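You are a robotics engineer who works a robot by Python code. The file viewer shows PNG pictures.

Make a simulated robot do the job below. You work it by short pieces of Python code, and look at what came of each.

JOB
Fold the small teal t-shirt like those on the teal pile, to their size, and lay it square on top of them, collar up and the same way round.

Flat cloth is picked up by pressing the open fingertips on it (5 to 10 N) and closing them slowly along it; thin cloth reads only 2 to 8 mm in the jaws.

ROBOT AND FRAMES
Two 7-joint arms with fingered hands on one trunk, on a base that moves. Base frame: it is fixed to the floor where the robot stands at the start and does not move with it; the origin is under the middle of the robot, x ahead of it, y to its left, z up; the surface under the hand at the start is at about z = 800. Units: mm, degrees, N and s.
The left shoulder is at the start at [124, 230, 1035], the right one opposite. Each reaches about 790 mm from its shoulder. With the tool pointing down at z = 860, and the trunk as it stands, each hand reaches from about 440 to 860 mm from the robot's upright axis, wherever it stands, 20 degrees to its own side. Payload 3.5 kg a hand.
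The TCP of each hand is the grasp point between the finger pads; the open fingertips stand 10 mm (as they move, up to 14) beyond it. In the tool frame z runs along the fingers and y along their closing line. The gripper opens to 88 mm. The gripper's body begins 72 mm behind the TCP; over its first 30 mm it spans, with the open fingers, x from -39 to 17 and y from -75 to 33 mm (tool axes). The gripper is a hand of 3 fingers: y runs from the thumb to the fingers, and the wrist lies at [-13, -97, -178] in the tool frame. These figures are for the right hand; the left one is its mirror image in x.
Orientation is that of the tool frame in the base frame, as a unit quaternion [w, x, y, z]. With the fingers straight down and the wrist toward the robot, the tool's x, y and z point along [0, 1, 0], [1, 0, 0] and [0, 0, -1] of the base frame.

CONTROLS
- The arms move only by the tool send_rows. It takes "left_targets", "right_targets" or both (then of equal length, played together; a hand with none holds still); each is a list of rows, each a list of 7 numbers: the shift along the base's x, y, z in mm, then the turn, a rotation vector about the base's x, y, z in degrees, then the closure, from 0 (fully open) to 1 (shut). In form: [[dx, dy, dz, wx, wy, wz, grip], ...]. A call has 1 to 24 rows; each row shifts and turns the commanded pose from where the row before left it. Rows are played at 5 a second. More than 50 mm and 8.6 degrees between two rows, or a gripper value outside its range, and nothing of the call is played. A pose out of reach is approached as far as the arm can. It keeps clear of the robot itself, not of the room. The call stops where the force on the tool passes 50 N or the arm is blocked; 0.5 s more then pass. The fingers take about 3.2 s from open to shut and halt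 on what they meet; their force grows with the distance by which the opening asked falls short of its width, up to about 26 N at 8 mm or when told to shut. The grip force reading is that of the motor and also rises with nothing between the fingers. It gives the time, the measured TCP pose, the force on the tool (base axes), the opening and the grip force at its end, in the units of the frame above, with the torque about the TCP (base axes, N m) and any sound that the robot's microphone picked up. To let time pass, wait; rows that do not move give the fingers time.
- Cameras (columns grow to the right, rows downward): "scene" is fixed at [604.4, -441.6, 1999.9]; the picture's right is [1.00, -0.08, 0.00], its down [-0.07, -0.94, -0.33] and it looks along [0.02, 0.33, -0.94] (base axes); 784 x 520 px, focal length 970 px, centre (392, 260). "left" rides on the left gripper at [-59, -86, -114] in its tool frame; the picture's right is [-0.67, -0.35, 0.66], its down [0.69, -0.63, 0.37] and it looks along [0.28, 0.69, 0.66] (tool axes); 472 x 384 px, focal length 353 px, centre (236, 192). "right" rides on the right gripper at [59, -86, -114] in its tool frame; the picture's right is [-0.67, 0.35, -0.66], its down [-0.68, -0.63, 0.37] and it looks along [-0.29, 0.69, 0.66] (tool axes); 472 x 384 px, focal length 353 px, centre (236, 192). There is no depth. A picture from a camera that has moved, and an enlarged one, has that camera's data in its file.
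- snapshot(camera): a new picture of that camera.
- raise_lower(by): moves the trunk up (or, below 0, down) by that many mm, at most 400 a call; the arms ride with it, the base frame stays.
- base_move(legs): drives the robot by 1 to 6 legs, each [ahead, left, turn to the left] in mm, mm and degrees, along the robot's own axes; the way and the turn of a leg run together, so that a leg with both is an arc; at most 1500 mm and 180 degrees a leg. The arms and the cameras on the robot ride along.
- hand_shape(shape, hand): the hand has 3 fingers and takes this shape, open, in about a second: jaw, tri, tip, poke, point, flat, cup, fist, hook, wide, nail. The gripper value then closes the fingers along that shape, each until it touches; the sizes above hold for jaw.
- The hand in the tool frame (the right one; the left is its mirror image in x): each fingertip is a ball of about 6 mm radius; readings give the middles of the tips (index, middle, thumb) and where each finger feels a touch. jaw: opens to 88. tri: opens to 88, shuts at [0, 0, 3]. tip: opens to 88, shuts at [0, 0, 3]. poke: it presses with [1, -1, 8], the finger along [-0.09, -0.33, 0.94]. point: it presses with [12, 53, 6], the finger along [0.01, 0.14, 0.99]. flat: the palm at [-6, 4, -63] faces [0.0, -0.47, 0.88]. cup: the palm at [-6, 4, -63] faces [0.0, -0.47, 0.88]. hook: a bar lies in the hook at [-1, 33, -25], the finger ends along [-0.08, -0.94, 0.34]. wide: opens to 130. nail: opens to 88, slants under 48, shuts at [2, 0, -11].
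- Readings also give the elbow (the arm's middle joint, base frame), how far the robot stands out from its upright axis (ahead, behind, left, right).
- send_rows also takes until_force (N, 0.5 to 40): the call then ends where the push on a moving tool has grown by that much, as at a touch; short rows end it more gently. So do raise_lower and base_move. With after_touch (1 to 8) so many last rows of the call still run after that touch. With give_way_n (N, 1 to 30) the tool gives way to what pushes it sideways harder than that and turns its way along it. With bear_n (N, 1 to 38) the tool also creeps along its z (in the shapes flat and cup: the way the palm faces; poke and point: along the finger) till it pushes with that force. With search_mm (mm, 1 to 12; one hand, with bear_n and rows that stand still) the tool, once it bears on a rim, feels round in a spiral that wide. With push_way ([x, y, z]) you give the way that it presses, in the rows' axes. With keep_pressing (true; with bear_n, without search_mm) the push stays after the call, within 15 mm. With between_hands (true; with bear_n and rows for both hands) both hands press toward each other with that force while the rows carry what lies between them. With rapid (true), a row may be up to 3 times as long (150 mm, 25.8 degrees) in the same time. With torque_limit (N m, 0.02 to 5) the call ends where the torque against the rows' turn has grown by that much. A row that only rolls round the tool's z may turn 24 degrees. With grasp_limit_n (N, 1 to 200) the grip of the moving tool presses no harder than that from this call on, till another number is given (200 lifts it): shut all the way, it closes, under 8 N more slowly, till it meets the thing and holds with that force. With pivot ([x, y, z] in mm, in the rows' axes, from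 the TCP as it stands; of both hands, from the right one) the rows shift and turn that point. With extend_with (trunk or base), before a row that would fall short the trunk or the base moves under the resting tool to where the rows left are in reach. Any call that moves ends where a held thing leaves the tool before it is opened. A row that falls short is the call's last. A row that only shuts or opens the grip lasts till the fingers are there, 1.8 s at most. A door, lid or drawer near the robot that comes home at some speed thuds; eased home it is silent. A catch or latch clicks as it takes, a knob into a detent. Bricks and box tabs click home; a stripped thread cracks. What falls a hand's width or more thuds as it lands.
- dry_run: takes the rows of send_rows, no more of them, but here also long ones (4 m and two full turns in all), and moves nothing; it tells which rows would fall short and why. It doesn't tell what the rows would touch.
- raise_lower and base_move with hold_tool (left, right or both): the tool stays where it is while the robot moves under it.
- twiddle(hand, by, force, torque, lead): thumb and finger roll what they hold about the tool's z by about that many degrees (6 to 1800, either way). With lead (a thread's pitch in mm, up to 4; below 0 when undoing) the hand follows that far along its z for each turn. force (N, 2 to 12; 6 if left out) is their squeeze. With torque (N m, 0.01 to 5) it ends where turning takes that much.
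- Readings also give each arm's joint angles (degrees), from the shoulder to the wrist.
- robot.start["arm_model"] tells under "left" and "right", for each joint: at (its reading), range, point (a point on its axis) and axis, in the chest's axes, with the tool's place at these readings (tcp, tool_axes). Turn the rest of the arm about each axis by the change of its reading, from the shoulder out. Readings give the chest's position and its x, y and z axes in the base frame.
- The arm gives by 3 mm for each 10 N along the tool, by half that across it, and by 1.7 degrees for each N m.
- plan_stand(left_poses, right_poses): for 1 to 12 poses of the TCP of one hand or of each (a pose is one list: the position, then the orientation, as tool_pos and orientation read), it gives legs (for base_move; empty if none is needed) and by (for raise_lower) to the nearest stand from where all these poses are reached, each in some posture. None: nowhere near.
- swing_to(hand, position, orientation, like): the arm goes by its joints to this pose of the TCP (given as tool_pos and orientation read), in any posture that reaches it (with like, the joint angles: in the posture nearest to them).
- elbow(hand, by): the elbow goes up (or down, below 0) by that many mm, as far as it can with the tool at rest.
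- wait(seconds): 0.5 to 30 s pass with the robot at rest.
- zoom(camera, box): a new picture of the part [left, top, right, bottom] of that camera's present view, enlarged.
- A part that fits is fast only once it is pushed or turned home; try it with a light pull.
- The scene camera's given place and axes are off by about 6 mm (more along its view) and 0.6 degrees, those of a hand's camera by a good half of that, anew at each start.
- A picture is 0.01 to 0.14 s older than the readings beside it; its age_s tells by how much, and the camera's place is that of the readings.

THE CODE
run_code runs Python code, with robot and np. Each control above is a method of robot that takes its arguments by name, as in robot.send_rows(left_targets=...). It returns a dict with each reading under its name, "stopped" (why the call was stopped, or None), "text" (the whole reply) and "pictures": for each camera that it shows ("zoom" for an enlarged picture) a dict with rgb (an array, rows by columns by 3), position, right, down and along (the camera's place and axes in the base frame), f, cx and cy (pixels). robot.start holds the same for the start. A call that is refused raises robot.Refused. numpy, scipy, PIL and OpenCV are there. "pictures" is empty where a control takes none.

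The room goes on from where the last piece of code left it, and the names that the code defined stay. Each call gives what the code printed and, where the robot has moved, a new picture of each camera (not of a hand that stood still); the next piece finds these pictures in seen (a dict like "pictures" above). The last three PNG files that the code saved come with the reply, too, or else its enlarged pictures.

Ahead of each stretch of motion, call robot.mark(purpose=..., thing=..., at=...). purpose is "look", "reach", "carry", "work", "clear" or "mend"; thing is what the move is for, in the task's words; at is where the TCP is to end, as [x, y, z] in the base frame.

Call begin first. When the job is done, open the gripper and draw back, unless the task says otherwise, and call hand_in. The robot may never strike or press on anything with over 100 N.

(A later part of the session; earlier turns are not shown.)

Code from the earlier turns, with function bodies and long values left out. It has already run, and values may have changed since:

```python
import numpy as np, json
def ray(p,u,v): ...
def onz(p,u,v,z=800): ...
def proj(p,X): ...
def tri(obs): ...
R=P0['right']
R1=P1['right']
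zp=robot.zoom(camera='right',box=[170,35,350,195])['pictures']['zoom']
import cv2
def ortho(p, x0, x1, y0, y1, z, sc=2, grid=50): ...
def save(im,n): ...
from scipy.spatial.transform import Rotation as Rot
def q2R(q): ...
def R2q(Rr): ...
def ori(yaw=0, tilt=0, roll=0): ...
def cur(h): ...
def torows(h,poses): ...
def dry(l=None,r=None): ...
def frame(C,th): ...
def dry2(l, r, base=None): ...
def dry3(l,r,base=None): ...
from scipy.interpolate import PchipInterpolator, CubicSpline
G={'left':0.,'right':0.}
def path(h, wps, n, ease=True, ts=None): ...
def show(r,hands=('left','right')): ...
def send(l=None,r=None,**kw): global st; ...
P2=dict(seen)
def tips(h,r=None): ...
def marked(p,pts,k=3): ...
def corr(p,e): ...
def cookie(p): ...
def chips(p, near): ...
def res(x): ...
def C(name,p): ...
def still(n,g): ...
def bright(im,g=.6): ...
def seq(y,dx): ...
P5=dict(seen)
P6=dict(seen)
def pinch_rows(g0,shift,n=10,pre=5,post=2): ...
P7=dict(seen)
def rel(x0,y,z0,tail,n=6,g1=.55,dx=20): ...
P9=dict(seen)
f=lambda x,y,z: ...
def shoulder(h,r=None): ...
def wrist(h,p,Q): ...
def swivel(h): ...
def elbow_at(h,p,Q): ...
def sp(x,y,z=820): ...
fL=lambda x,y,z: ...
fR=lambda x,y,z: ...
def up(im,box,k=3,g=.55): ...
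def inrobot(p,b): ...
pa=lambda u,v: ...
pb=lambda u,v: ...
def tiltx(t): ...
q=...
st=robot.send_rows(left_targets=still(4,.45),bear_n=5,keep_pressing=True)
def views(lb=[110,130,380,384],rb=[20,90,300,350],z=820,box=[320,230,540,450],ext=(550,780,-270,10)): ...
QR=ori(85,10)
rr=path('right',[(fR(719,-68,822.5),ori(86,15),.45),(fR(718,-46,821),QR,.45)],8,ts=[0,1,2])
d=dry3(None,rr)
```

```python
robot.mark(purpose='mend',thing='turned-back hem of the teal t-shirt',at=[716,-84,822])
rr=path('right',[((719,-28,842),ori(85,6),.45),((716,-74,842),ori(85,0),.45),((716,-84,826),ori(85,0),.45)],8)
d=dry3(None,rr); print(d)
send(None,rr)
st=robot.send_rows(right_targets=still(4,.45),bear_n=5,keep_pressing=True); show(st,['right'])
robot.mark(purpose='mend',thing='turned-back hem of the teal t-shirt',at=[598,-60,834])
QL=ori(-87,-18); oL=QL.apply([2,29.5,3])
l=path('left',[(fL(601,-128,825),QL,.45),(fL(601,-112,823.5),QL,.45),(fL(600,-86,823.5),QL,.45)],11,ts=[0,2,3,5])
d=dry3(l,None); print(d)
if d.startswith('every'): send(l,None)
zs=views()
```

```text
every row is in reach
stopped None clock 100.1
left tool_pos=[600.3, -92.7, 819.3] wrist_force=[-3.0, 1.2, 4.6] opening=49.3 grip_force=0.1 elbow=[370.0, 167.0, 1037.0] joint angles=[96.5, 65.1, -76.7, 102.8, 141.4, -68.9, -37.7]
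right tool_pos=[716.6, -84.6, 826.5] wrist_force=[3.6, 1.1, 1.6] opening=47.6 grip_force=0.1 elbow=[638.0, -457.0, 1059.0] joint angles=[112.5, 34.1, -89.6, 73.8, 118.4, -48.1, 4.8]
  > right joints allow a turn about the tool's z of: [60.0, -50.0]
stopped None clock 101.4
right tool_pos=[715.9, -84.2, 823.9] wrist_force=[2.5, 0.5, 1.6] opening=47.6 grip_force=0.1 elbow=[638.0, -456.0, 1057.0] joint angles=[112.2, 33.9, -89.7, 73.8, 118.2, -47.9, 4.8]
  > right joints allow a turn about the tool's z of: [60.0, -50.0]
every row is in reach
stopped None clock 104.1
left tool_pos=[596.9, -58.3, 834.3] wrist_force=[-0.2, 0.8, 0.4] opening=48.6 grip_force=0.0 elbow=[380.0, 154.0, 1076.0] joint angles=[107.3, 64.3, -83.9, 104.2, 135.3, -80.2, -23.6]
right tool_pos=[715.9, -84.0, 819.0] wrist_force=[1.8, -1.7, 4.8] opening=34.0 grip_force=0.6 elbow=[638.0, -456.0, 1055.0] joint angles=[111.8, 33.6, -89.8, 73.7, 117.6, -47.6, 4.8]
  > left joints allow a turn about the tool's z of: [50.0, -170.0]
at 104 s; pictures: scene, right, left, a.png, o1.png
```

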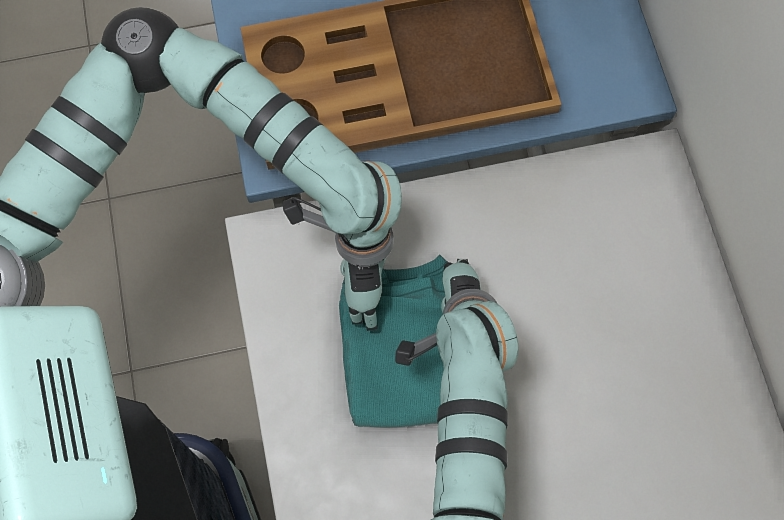

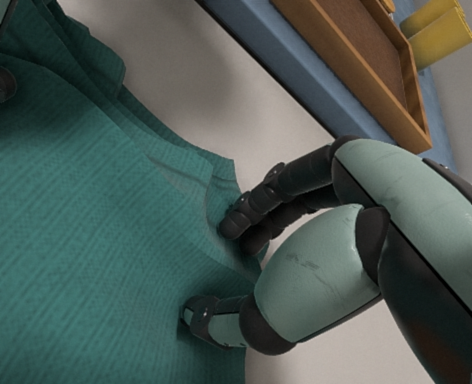

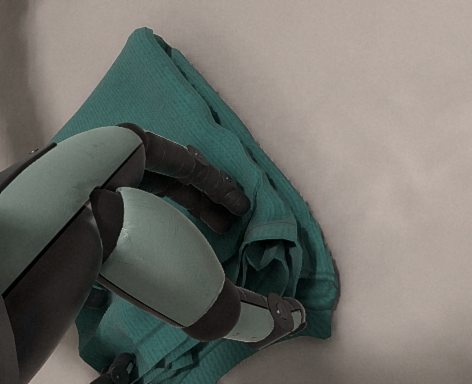

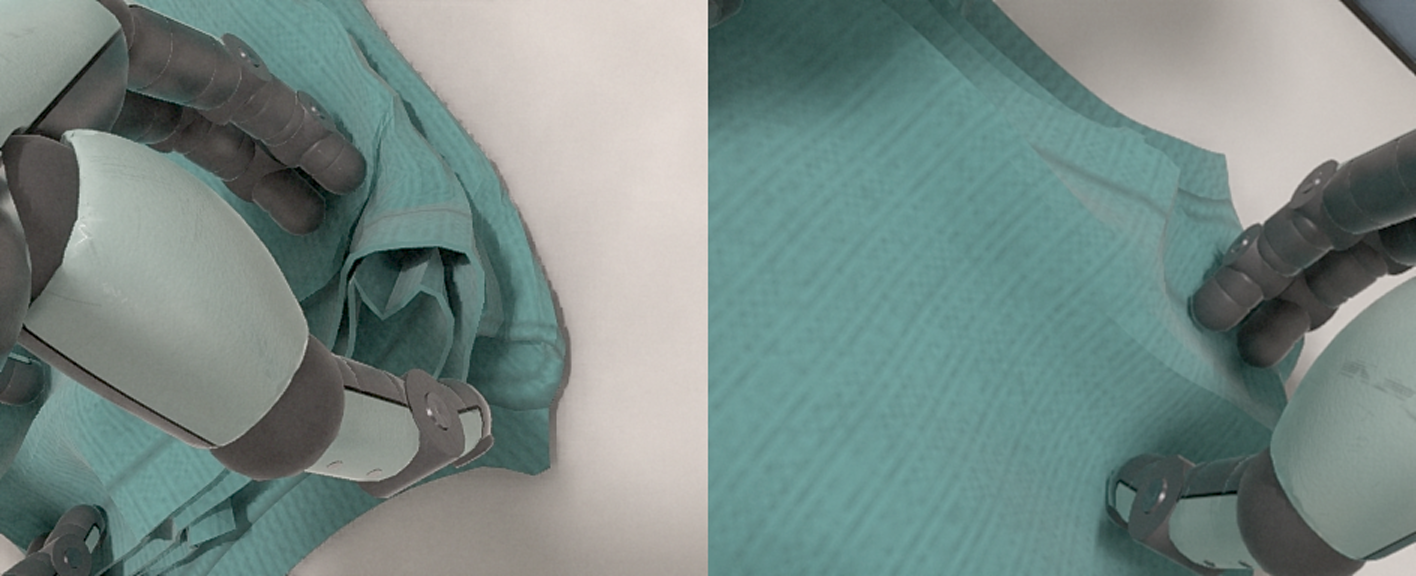

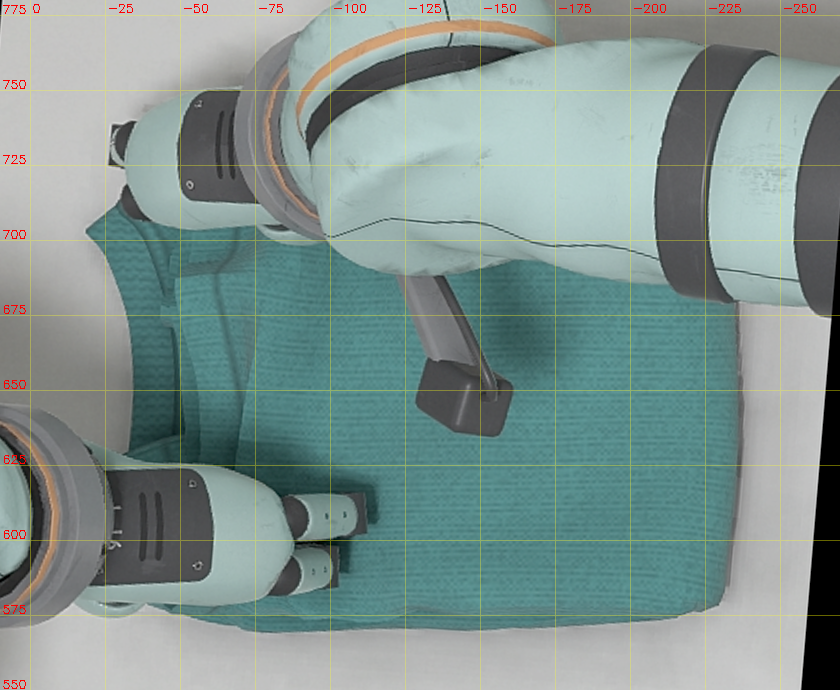

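```python
P16=dict(seen)
for base in [None,(150,-300,25),(155,-330,30)]:
  for yl,yr in [(55,95),(65,100),(70,105)]:
    l=[((585,-62,900),ori(-60,-8),.4),((575,-70,910),ori(0),.4),((598,-58,875),ori(yl,-6),.4),((600,-56,815),ori(yl,-8),.4),((600,-56,818),ori(yl,-18),1),((600,-120,950),ori(yl,-5),1),((600,-200,1060),ori(yl,0),1)]
    rr=[((720,-84,870),ori(85),.4),((725,-75,880),ori(yr),.4),((718,-62,875),ori(yr,-6),.4),((718,-62,815),ori(yr,-8),.4),((718,-62,818),ori(yr,-18),1),((718,-126,950),ori(yr,-5),1),((718,-206,1060),ori(yr,0),1)]
    print(base,yl,yr,dry3(l,rr,base))
```

```text
None 55 95 every row is in reach
None 65 100 every row is in reach
None 70 105 every row is in reach
(150, -300, 25) 55 95 every row is in reach
(150, -300, 25) 65 100 every row is in reach
(150, -300, 25) 70 105 every row is in reach
(155, -330, 30) 55 95 every row is in reach
(155, -330, 30) 65 100 every row is in reach
(155, -330, 30) 70 105 every row is in reach
at 104 s; pictures: scene
```

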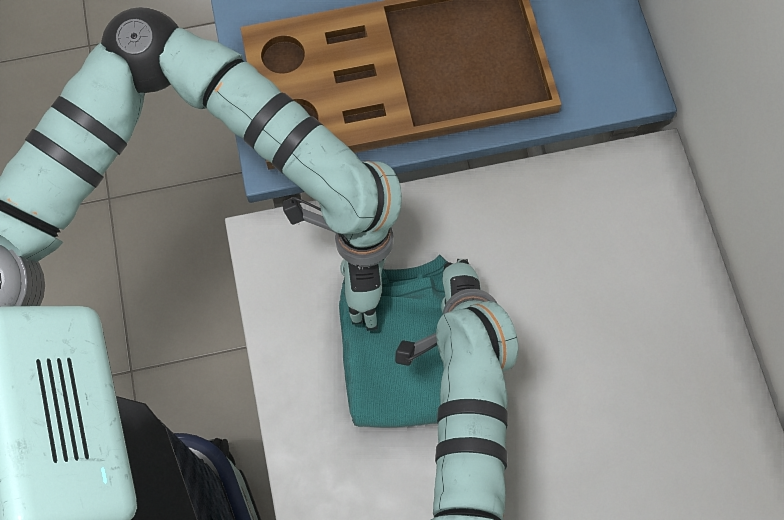

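```python
robot.mark(purpose='reach',thing='collar end of the folded teal t-shirt',at=[600,-56,872])
l=path('left',[((595,-58,862),ori(-84,-12),.45),((585,-62,893),ori(-52,0),.42)],8,ease=False)
rr=path('right',[((716,-84,850),ori(85,0),.45),((722,-72,880),ori(98,-4),.42)],8)
d=dry3(l,rr); print(d)
if d.startswith('every'): send(l,rr)
zp2=robot.snapshot(camera='left')['pictures']['left']; print(proj(C('left',zp2),[960,-675,850]))
```

```text
every row is in reach
stopped None clock 106.1
left tool_pos=[585.5, -61.8, 892.6] wrist_force=[-1.9, 0.9, 0.2] opening=50.3 grip_force=0.0 elbow=[302.0, 191.0, 1098.0] joint angles=[108.4, 81.3, -81.4, 118.6, 125.3, -55.5, 2.0]
right tool_pos=[722.0, -71.7, 878.6] wrist_force=[1.4, -0.2, 1.5] opening=49.0 grip_force=0.0 elbow=[625.0, -419.0, 1063.0] joint angles=[114.4, 26.9, -80.2, 56.4, 135.3, -71.0, -10.6]
  > left joints allow a turn about the tool's z of: [60.0, -160.0]
  > right joints allow a turn about the tool's z of: [90.0, -20.0]
[149.7 -59.6]
at 106 s; pictures: scene, right, left
```

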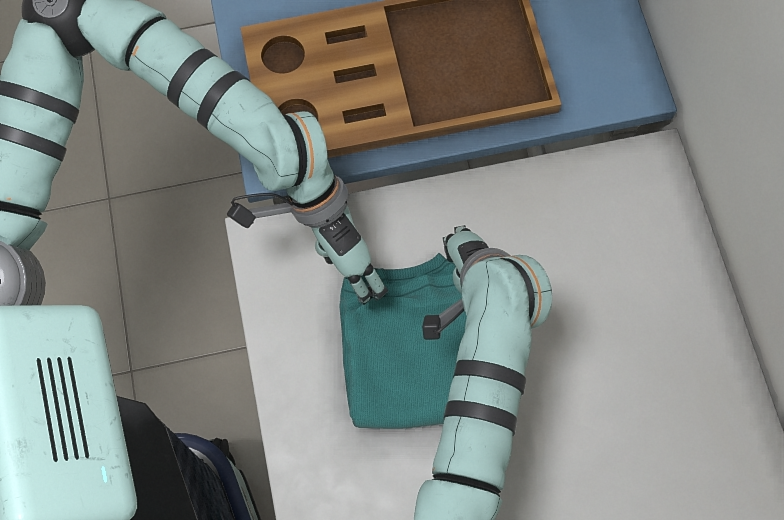

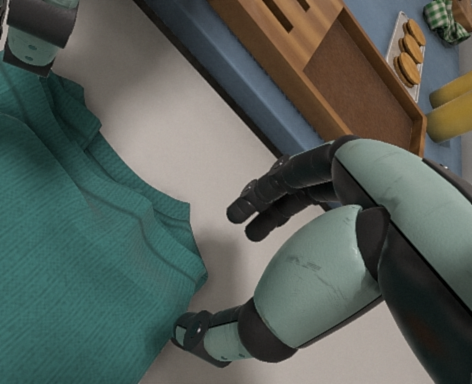

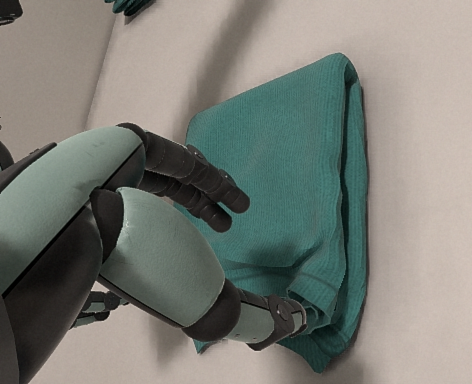

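```python
P17=dict(seen); Rc=C('right',P17['right']); Lc=C('left',P17['left'])
zs=robot.zoom(camera='scene',box=[320,230,540,450])['pictures']['zoom']
save(bright(ortho(C('scene',zs),550,780,-270,10,812,3.5,25),.75),'o1.png')
zr=robot.zoom(camera='right',box=[0,60,240,300])['pictures']['zoom']
save(bright(ortho(C('right',zr),560,780,-130,10,804,4,25),.7),'o2.png')
zl=robot.zoom(camera='left',box=[250,200,400,384])['pictures']['zoom']
save(np.hstack([cv2.resize(bright(z_['rgb']),None,fx=1.5,fy=1.5,interpolation=cv2.INTER_CUBIC) for z_ in (zl,zr)]),'a.png')
print(onz(Lc,343,53,825),onz(Lc,193,116,825),onz(Lc,318,373,803),onz(Lc,200,354,803),onz(Rc,190,203,803),onz(Rc,208,273,812))
```

```text
[ 579.9 -227.7  825. ] [ 745.6 -229.7  825. ] [600.2 -13.  803. ] [701.7  -9.3 803. ] [704.8  -8.5 803. ] [743.4 -40.1 812. ]
at 106 s; pictures: o1.png, o2.png, a.png
```

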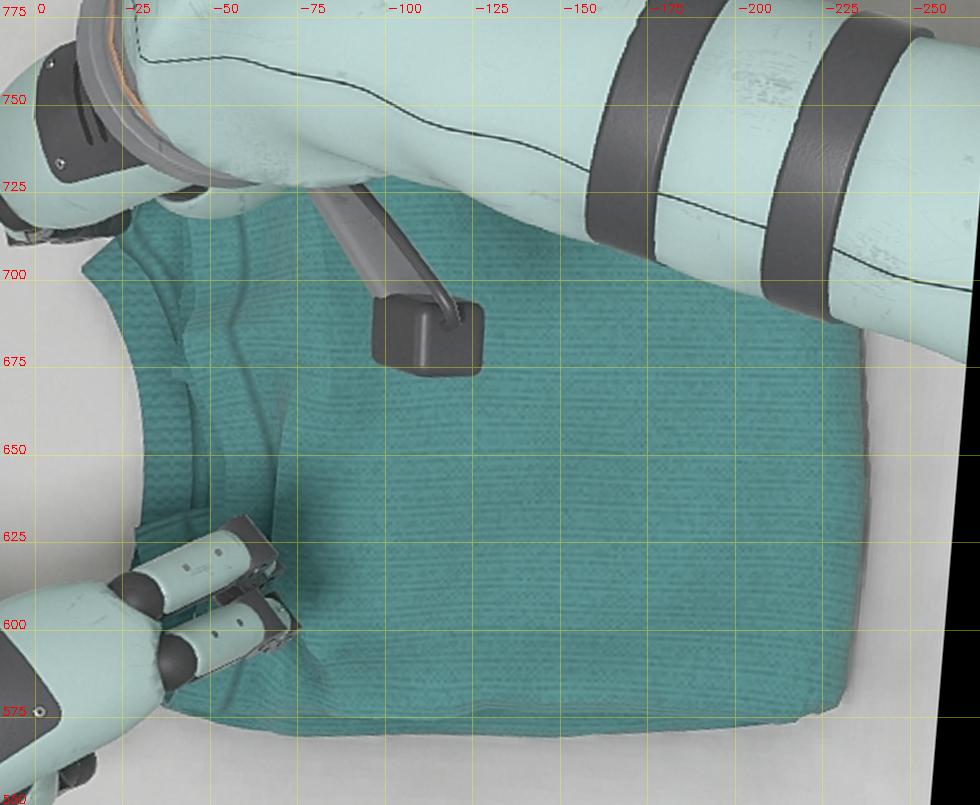

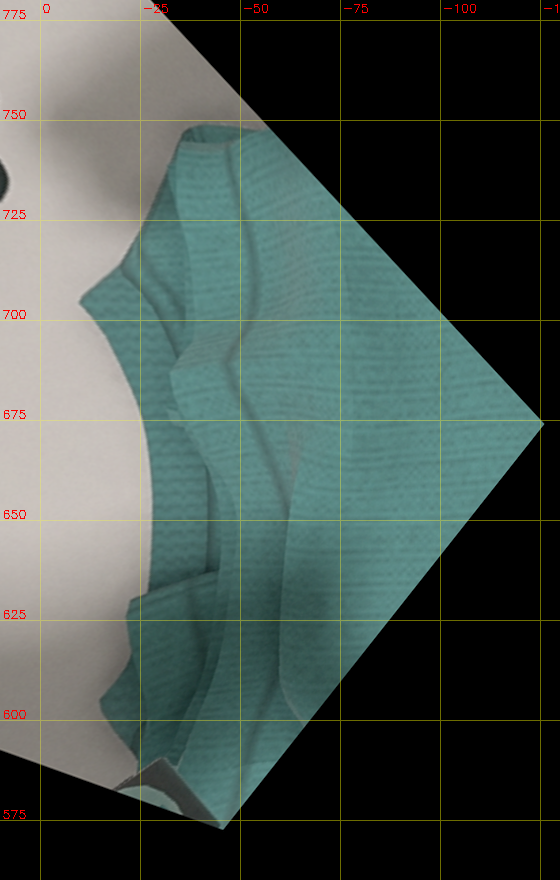

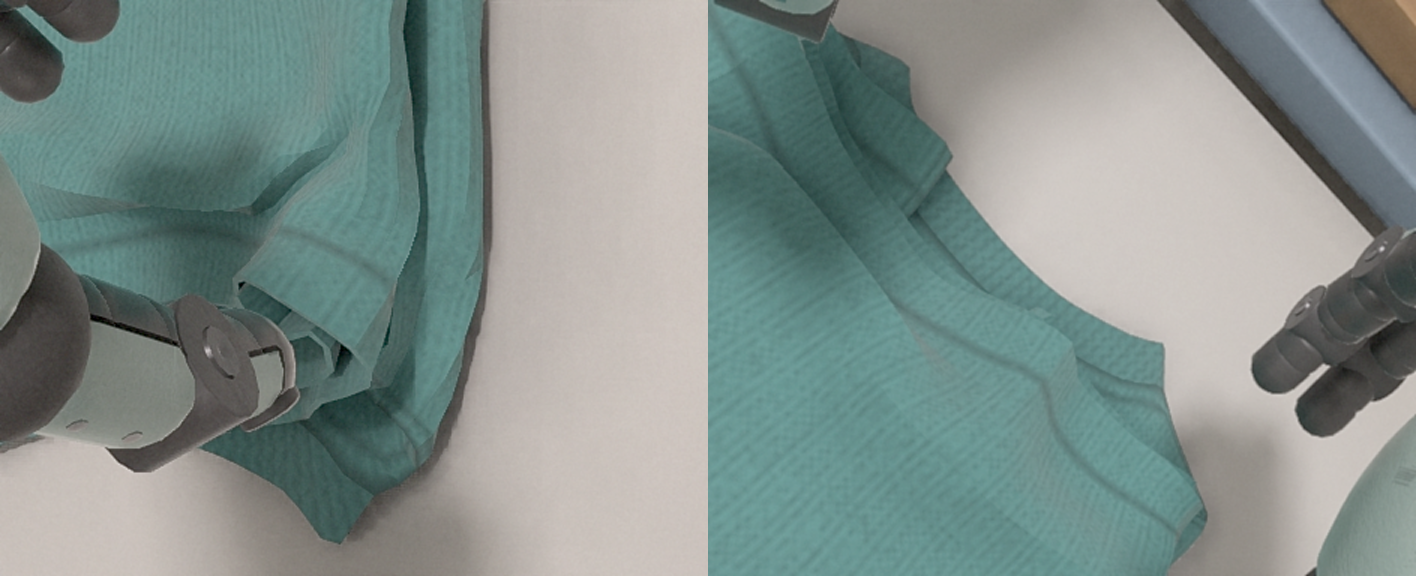

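```python
robot.mark(purpose='reach',thing='collar end of the folded teal t-shirt',at=[606,-55,848])
l=path('left',[((578,-66,900),ori(5,0),.41),((600,-58,875),ori(60,-4),.41),((606,-55,850),ori(70,-6),.41)],20)
rr=path('right',[((724,-66,876),ori(102,-5),.41),((720,-60,850),ori(102,-6),.41)],20,ts=[0,3,4])
d=dry3(l,rr); print(d)
if d.startswith('every'): send(l,rr)
print(tips('left'),tips('right'))
```

```text
every row is in reach
stopped None clock 110.7
left tool_pos=[605.7, -55.5, 850.2] wrist_force=[-1.2, -0.3, 0.6] opening=51.3 grip_force=0.1 elbow=[410.0, 78.0, 1174.0] joint angles=[134.5, 52.3, -111.9, 115.0, 117.6, -98.2, 167.4]
right tool_pos=[719.8, -60.3, 850.0] wrist_force=[2.3, 0.1, -0.4] opening=50.0 grip_force=0.0 elbow=[615.0, -393.0, 1044.0] joint angles=[112.2, 20.8, -79.1, 48.6, 135.3, -74.4, -16.6]
  > left joints allow a turn about the tool's z of: [180.0, -40.0]
  > right joints allow a turn about the tool's z of: [50.0, -10.0]
[array([621. , -29.7, 843.8]), array([607.5, -23.3, 842.5]), array([593.9, -84.9, 850.7])] [array([708.3, -30.2, 844. ]), array([722.4, -27.5, 843.5]), array([727.1, -91.5, 851. ])]
at 111 s; pictures: scene, right, left
```

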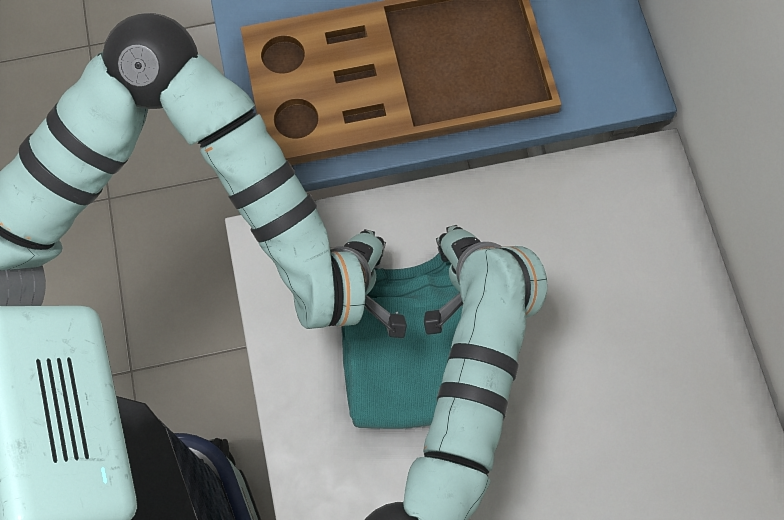

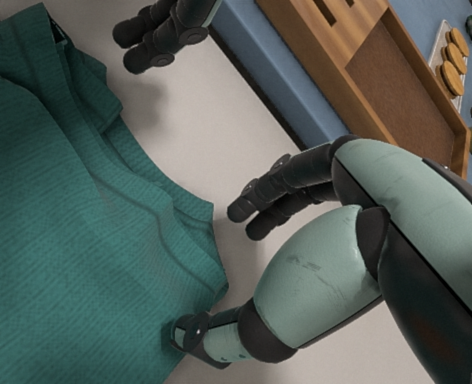

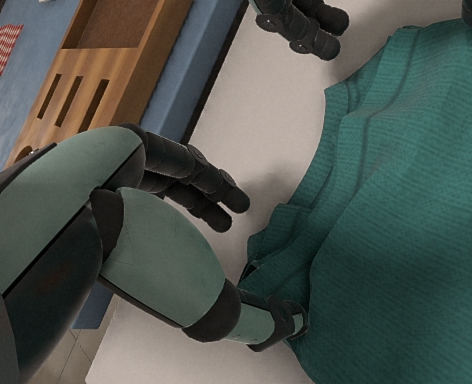

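```python
robot.mark(purpose='reach',thing='collar end of the folded teal t-shirt',at=[605,-53,816])
send(path('left',[((605,-53,821),ori(70,-6),.41)],4),path('right',[((723,-58,821),ori(102,-6),.41)],4))
robot.mark(purpose='work',thing='collar end of the folded teal t-shirt',at=[605,-53,816])
def pinch_tilt(yaw,g0,t0,t1,n=12,pre=8,post=2):
    rows=still(pre,g0); gs=np.linspace(g0,1,n+1); sp=lambda g:50-44*g+5*(g-g0)/(1-g0)
    prev=t0
    for g in gs[1:]:
        t=-min(abs(t1),np.degrees(np.arcsin(np.sin(np.radians(abs(t0)))*sp(g0)/sp(g))))
        w=(ori(yaw,t)*ori(yaw,prev).inv()).as_rotvec(degrees=True); prev=t
        rows.append([0,0,0]+[float(a) for a in w]+[float(g)])
    return rows+still(post,1)
st=robot.send_rows(left_targets=pinch_tilt(70,.41,-6,-15),right_targets=pinch_tilt(102,.41,-6,-15),bear_n=8,push_way=[0,0,-1]); G.update(left=1,right=1); show(st)
print(tips('left'),tips('right'))
zs=views(lb=[170,90,400,384],rb=[60,90,300,370])
```

```text
stopped None clock 112.1
left tool_pos=[605.1, -53.3, 821.0] wrist_force=[-1.0, 2.4, 0.1] opening=51.3 grip_force=0.1 elbow=[420.0, 79.0, 1157.0] joint angles=[131.2, 51.1, -113.0, 115.3, 113.1, -96.1, 169.0]
right tool_pos=[723.3, -57.7, 821.0] wrist_force=[1.1, 1.4, 0.3] opening=50.0 grip_force=0.1 elbow=[613.0, -387.0, 1031.0] joint angles=[110.6, 19.0, -81.7, 46.1, 135.8, -71.2, -20.2]
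  > left joints allow a turn about the tool's z of: [90.0, -40.0]
  > right joints allow a turn about the tool's z of: [60.0, -10.0]
stopped None clock 117.1
left tool_pos=[605.2, -53.3, 813.2] wrist_force=[-0.1, -0.5, 7.2] opening=9.2 grip_force=25.1 elbow=[409.0, 104.0, 1140.0] joint angles=[126.5, 55.8, -109.3, 113.0, 113.9, -90.5, 159.7]
right tool_pos=[723.3, -57.6, 813.7] wrist_force=[1.4, 0.9, 9.5] opening=9.9 grip_force=26.7 elbow=[588.0, -347.0, 1028.0] joint angles=[112.7, 10.3, -83.2, 32.6, 136.8, -81.2, -18.7]
  > left joints allow a turn about the tool's z of: [90.0, -40.0]
  > right joints allow a turn about the tool's z of: [40.0, 0.0]
[array([611.6, -47.2, 807.7]), array([600.2, -43. , 808.8]), array([602.9, -60.7, 813.3])] [array([717.3, -49.6, 807.9]), array([729.7, -46.7, 808.9]), array([723.2, -63. , 814.6])]
at 117 s; pictures: scene, right, left, a.png, o1.png
```

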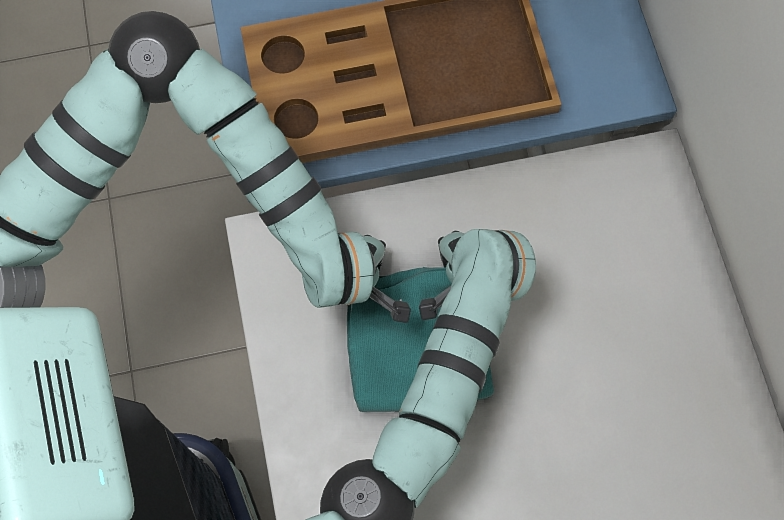

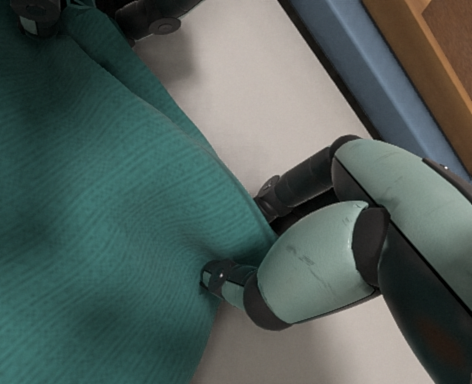

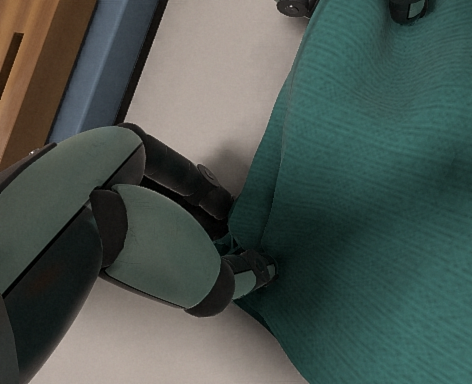

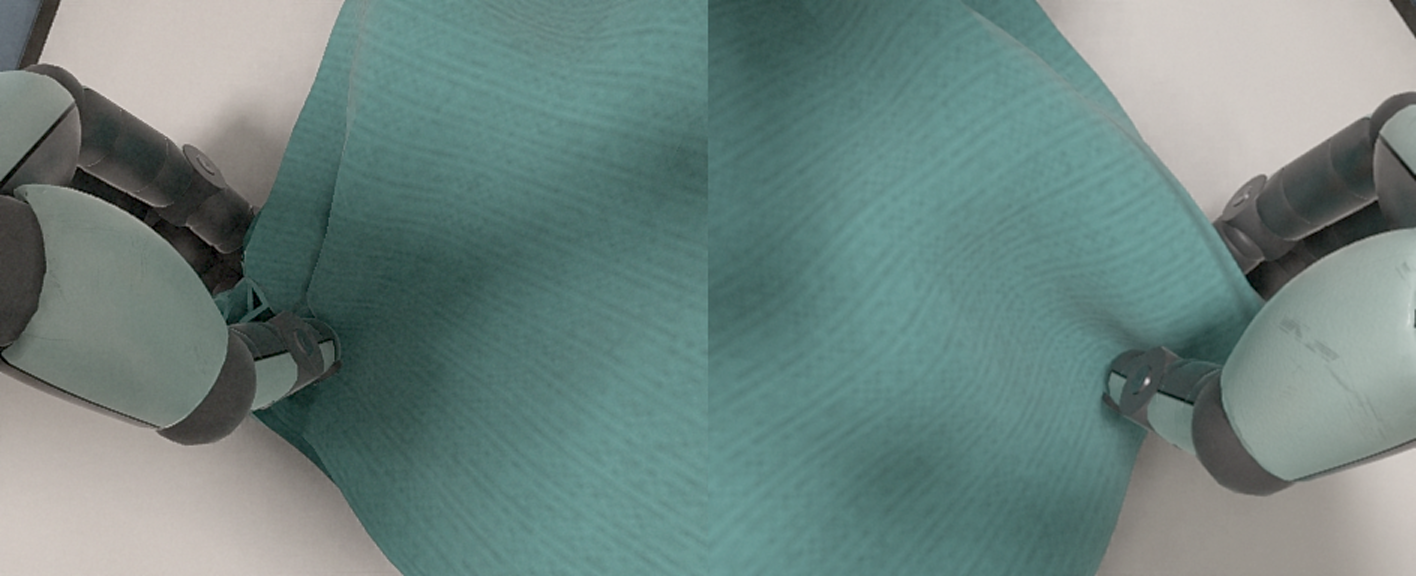

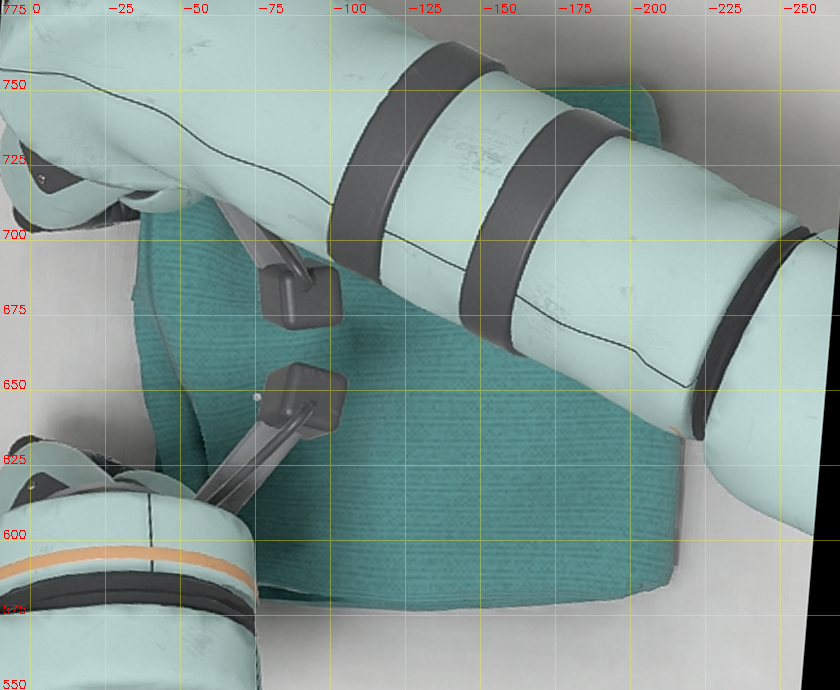

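```python
P18=dict(seen)
robot.mark(purpose='carry',thing='folded teal t-shirt',at=[605,-135,930])
W=[(-8,25,-12),(-45,80,-5),(-80,117,0)]
l=path('left',[((605,-53.3+dy,813+dz),ori(70,t),1) for dy,dz,t in W],11); rr=path('right',[((723.5,-57.6+dy,813.5+dz),ori(102,t),1) for dy,dz,t in W],11)
d=dry3(l,rr); print(d)
if d.startswith('every'): send(l,rr)
zs=views(lb=[170,90,472,384],rb=[0,60,300,384])
```

```text
every row is in reach
stopped None clock 120.6
left tool_pos=[605.4, -132.5, 926.7] wrist_force=[-1.0, 0.7, 0.6] opening=5.4 grip_force=26.3 elbow=[408.0, -14.0, 1240.0] joint angles=[151.5, 38.4, -113.7, 108.7, 136.1, -102.9, 170.4]
right tool_pos=[723.4, -138.3, 927.0] wrist_force=[0.8, 0.4, -0.1] opening=5.8 grip_force=26.2 elbow=[640.0, -494.0, 1083.0] joint angles=[113.8, 41.9, -75.9, 71.7, 139.8, -73.9, -12.8]
  > left joints allow a turn about the tool's z of: [180.0, -30.0]
  > right joints allow a turn about the tool's z of: [70.0, -40.0]
at 121 s; pictures: scene, right, left, a.png, o1.png
```

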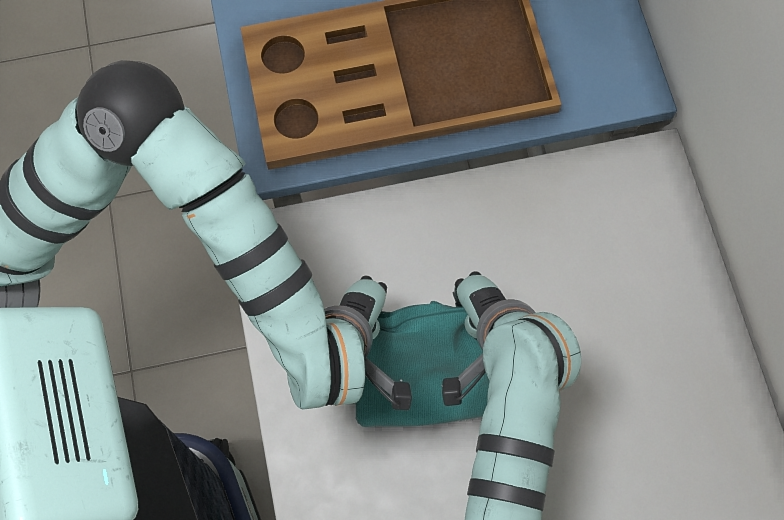

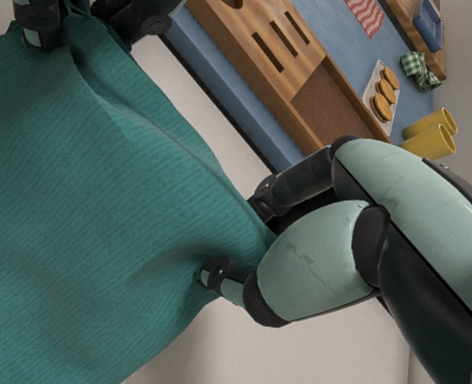

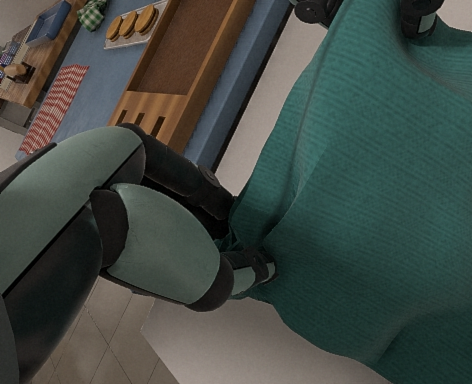

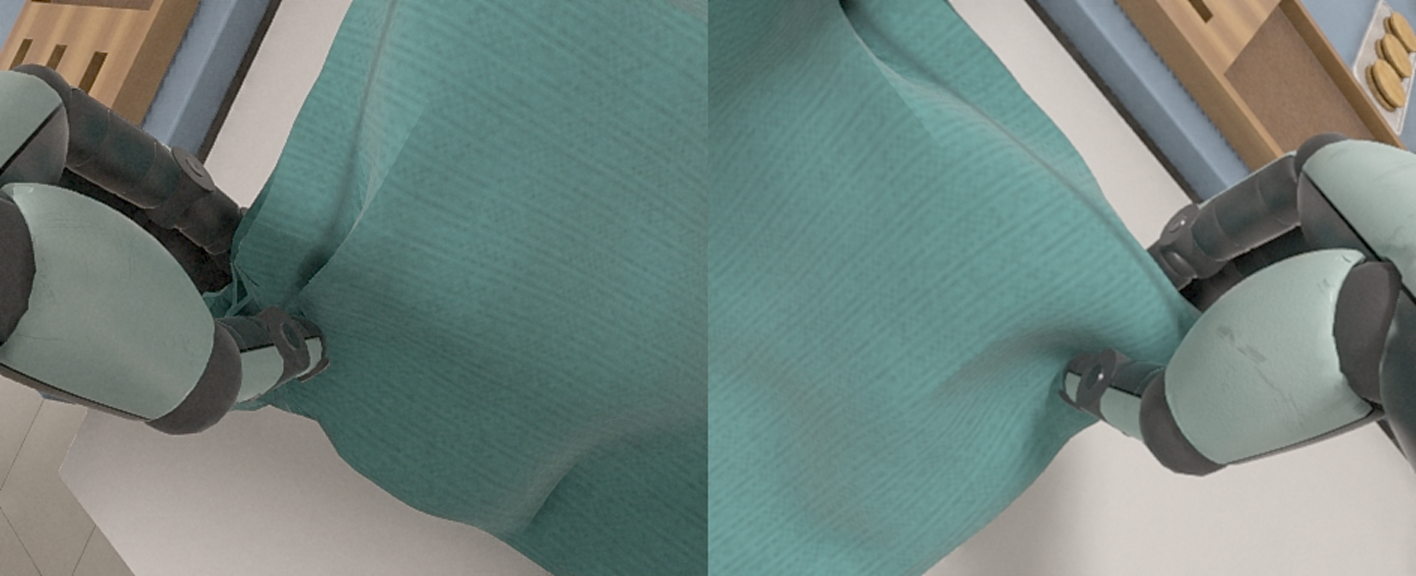

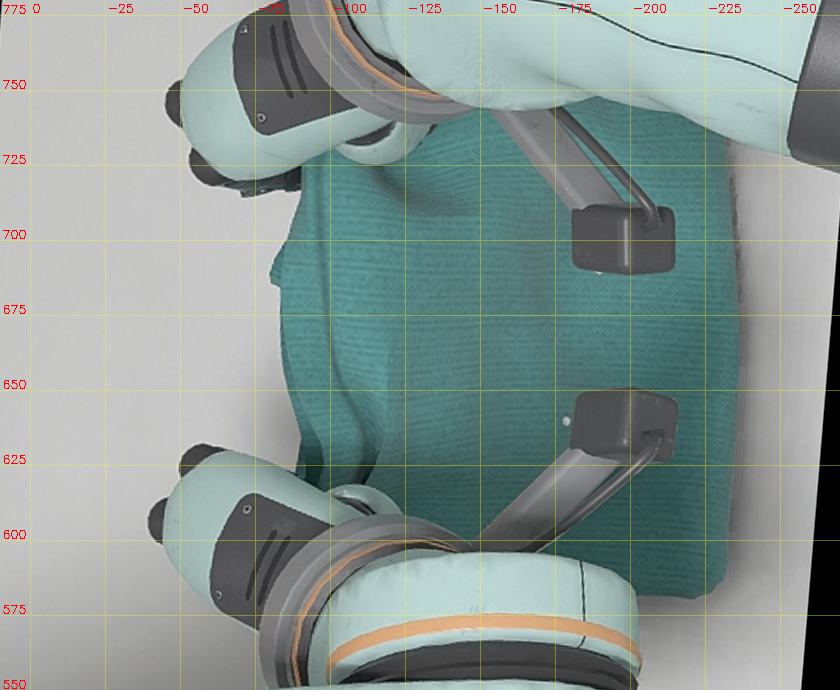

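```python
P19=dict(seen)
zpc=C('right',zp)
ims=[]
for P in (P9,P7,P5):
    ims.append(up(P['right']['rgb'],(300,85,472,235),3,.7))
ims2=[up(P['right']['rgb'],(300,250,472,384),3,.6) for P in (P2,P6,P7)]
save(np.vstack([np.hstack(ims),np.hstack(ims2)]),'a.png')
save(ortho(zpc,800,1120,-820,-550,853,3,25),'o1.png')
```

```text
at 121 s; pictures: a.png, o1.png
```

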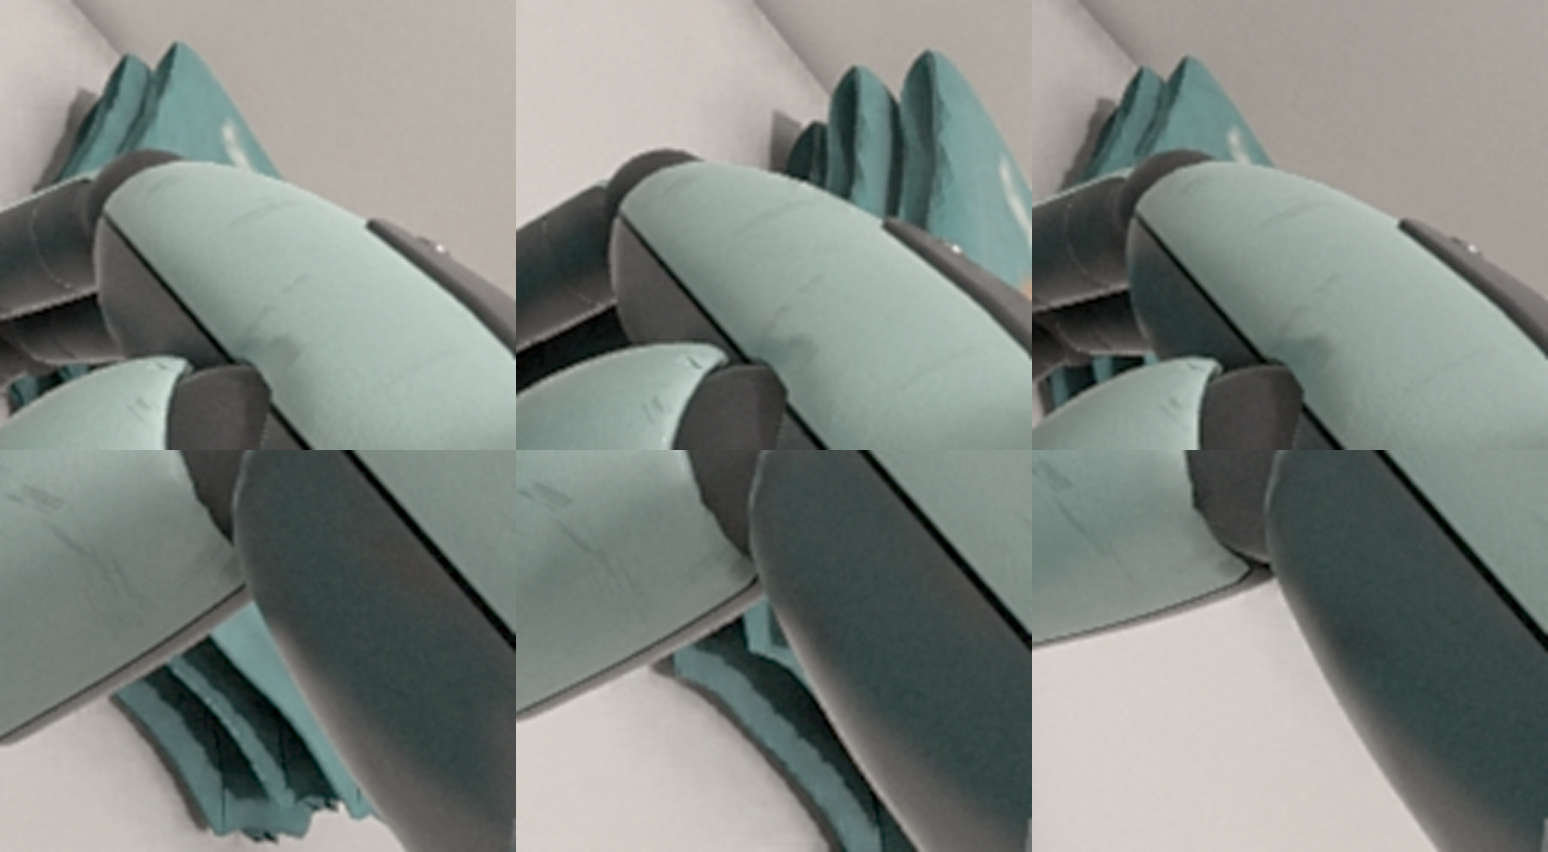

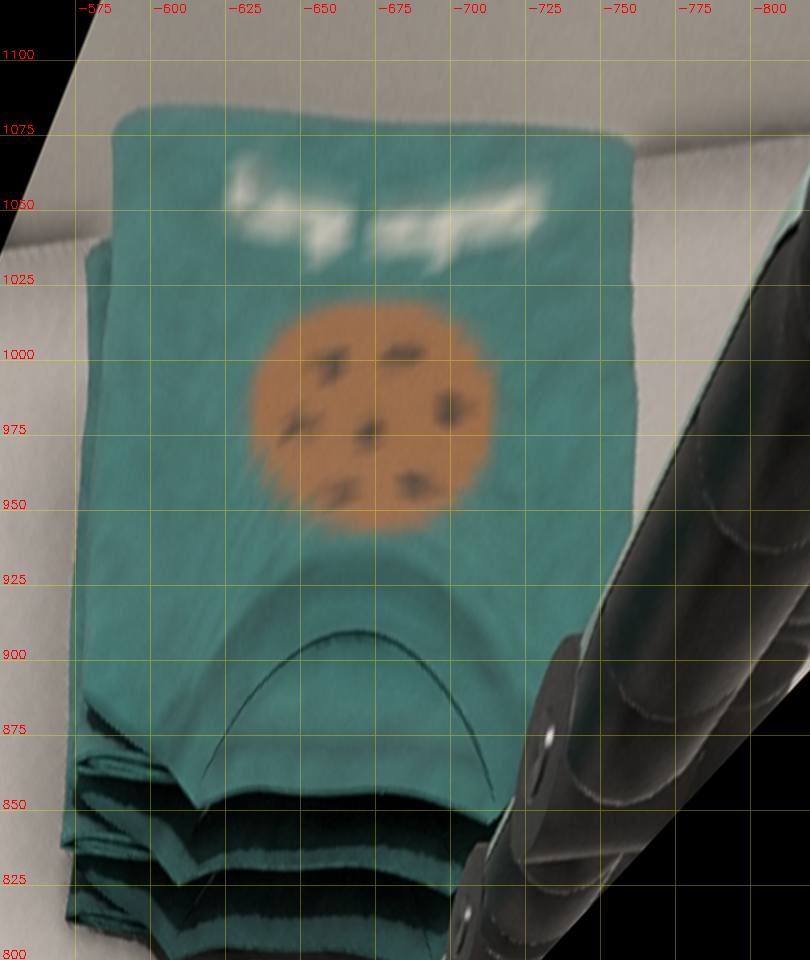

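```python
c=lambda P:C('right',P['right'])
t1=lambda u,v,k:(300+(u-516*k)/3,85+v/3); t2=lambda u,v,k:(300+(u-516*k)/3,250+(v-450)/3)
print('top far-left',tri([(zpc,465/2,46/2),(c(P9),*t1(178,42,0)),(c(P7),*t1(931,50,1)),(c(P5),*t1(1189,56,2))]))
print('mid far-left',tri([(zpc,413/2,66/2),(c(P9),*t1(128,54,0)),(c(P7),*t1(858,65,1)),(c(P5),*t1(1143,66,2))]))
print('bottom left tip',tri([(zpc,192/2,455/2),(c(P6),*t2(675,668,1))]))
print('mid left tip',tri([(zpc,238/2,415/2),(c(P6),*t2(748,652,1))]))
print('top right tip',tri([(zpc,512/2,637/2),(c(P2),*t2(353,818,0))]))
print('bottom right tip',onz(c(P2),*t2(214,831,0),805),'mid',onz(c(P2),*t2(281,806,0),826))
for z in (843,848): print(z,onz(zpc,287/2,388/2,z),onz(zpc,741/2,397/2,z+5),onz(zpc,250/2,232/2,z+3))
```

```text
top far-left (array([1070. , -587.9,  856.3]), [array([0.1, 0.4]), array([ 0.2, -0.2]), array([ 0.3, -0.1]), array([-0.4,  0. ])])
mid far-left (array([1070.3, -580. ,  834.7]), [array([-0.2,  0.2]), array([ 0.2, -0.3]), array([-0.2,  0. ]), array([0. , 0.1])])
bottom left tip (array([ 854. , -613.7,  806.5]), [array([ 0.3, -0.3]), array([-0.2,  0.2])])
mid left tip (array([ 856.1, -613.5,  827.6]), [array([-0.9,  0.8]), array([ 0.8, -0.7])])
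top right tip (array([ 854. , -719. ,  847.9]), [array([-1.4,  1. ]), array([ 1.1, -0.7])])
bottom right tip [ 847.7 -714.   805. ] mid [ 856.2 -716.   826. ]
843 [ 863.8 -617.5  843. ] [1080.1 -764.5  848. ] [ 899.5 -578.4  846. ]
848 [ 857.2 -616.7  848. ] [1069.7 -761.2  853. ] [ 892.2 -578.2  851. ]
at 121 s; pictures: none, as the robot has not moved
```

```python
dL=np.array([605.2,-53.3,0])-[664.25,-55.45,0]; dR=-dL
def pair(M,phi,t=0):
    Rz=Rot.from_euler('z',phi,degrees=True); ax=Rz.apply([1,0,0]); Rt=Rot.from_rotvec(ax*t,degrees=True)
    M=np.array(M,float)
    return (M+Rz.apply(dL),Rt*Rz*ori(70),1),(M+Rz.apply(dR),Rt*Rz*ori(102),1)
def pairpath(wps,n,ts=None):
    # wps: [x,y,z,phi,t], the first is the present one
    W=np.array(wps,float)
    if ts is None: ts=np.r_[0,np.cumsum([max(np.linalg.norm(W[i+1,:3]-W[i,:3]),4*np.abs(W[i+1,3:]-W[i,3:]).max()) for i in range(len(W)-1)])]
    ts=np.array(ts,float)/ts[-1]; u=np.arange(1,n+1)/n; u=np.clip(.5*u+.5*(3*u**2-2*u**3),0,1)
    X=PchipInterpolator(ts,W)(u); ps=[pair(x[:3],x[3],x[4]) for x in X]
    return [p[0] for p in ps],[p[1] for p in ps]
print(pair([0,0,0],-94,30)[1][1].apply([0,0,1]))
l,rr=pairpath([[664.4,-135.4,927,0,0],[668,-180,1000,-4,0],[710,-195,1045,-32,4],[755,-193,1055,-64,10]],20)
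d=dry3(l,rr); print(d)
L2_,R2_=zip(*[pair(m,-94,t) for m,t in [((830,-620,1055),10),((960,-665,1050),35),((1055,-677,1035),50),((990,-675,950),48),((920,-673,880),42),((840,-670,885),35)]])
for b in [(232,-450,-12),(225,-440,-12)]: print(dry3(list(L2_),list(R2_),b))
robot.mark(purpose='carry',thing='folded teal t-shirt',at=[830,-560,1055])
if d.startswith('every'): send(l,rr)
```

```text
[ 0.5 -0.  -0.9]
every row is in reach
every row is in reach
every row is in reach
stopped None clock 125.8
left tool_pos=[730.5, -139.0, 1055.1] wrist_force=[-1.8, 1.6, 0.0] opening=1.0 grip_force=26.2 elbow=[417.0, 67.0, 1177.0] joint angles=[132.1, 50.2, -79.9, 93.2, 102.4, -90.2, 89.9]
right tool_pos=[779.4, -246.6, 1055.2] wrist_force=[1.1, 3.0, 1.0] opening=3.7 grip_force=25.8 elbow=[586.0, -601.0, 1195.0] joint angles=[138.7, 65.4, -94.9, 97.5, 106.2, -67.5, 66.1]
  > left joints allow a turn about the tool's z of: [120.0, -70.0]
  > right joints allow a turn about the tool's z of: [60.0, -100.0]
at 126 s; pictures: scene, right, left
```

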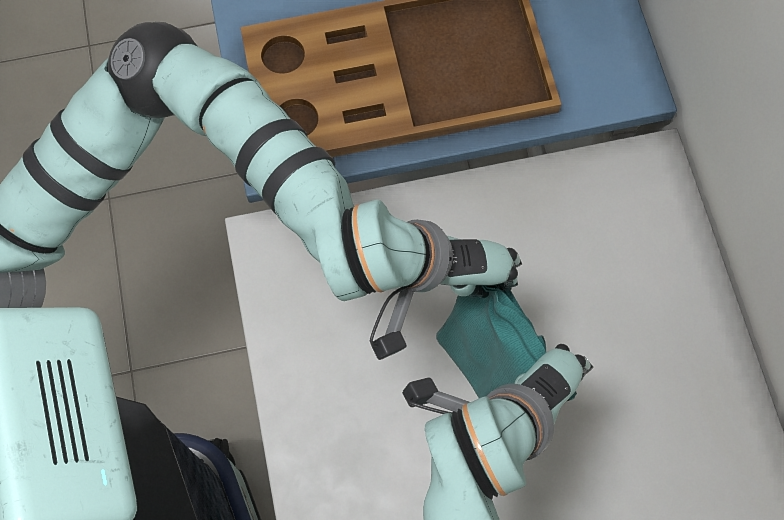

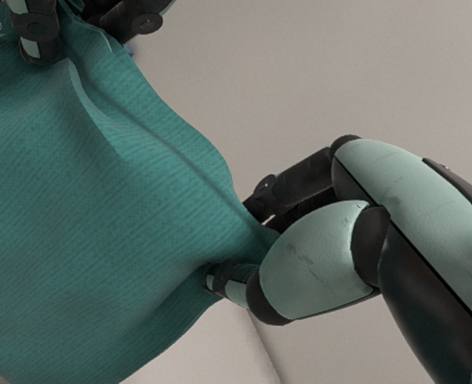

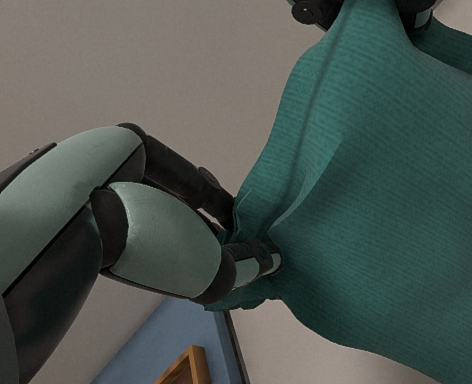

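```python
P20=dict(seen)
zs=robot.zoom(camera='scene',box=[415,250,595,420])['pictures']['zoom']; save(bright(zs['rgb'],.7),'b.png')
a=robot.zoom(camera='left',box=[170,130,400,360])['pictures']['zoom']['rgb']
b=robot.zoom(camera='right',box=[0,0,300,320])['pictures']['zoom']['rgb']
save(cv2.resize(bright(np.hstack([a,b])),None,fx=1.5,fy=1.5,interpolation=cv2.INTER_CUBIC),'a.png')
Sc=C('scene',P20['scene'])
for z in (850,870,890,910): print(z,onz(Sc,437,337,z))
print(st['left_fingertips'],st['right_fingertips'])
```

```text
850 [ 686.9 -135.2  850. ]
870 [ 685.5 -140.5  870. ]
890 [ 684.1 -145.8  890. ]
910 [ 682.7 -151.1  910. ]
[[-4.5, 10.2, 4.3], [10.7, 4.8, 1.6], [-4.7, -6.6, 2.6]] [[5.5, 9.9, 4.6], [-10.4, 9.6, 4.1], [-0.4, -5.3, 1.2]]
at 126 s; pictures: b.png, a.png
```

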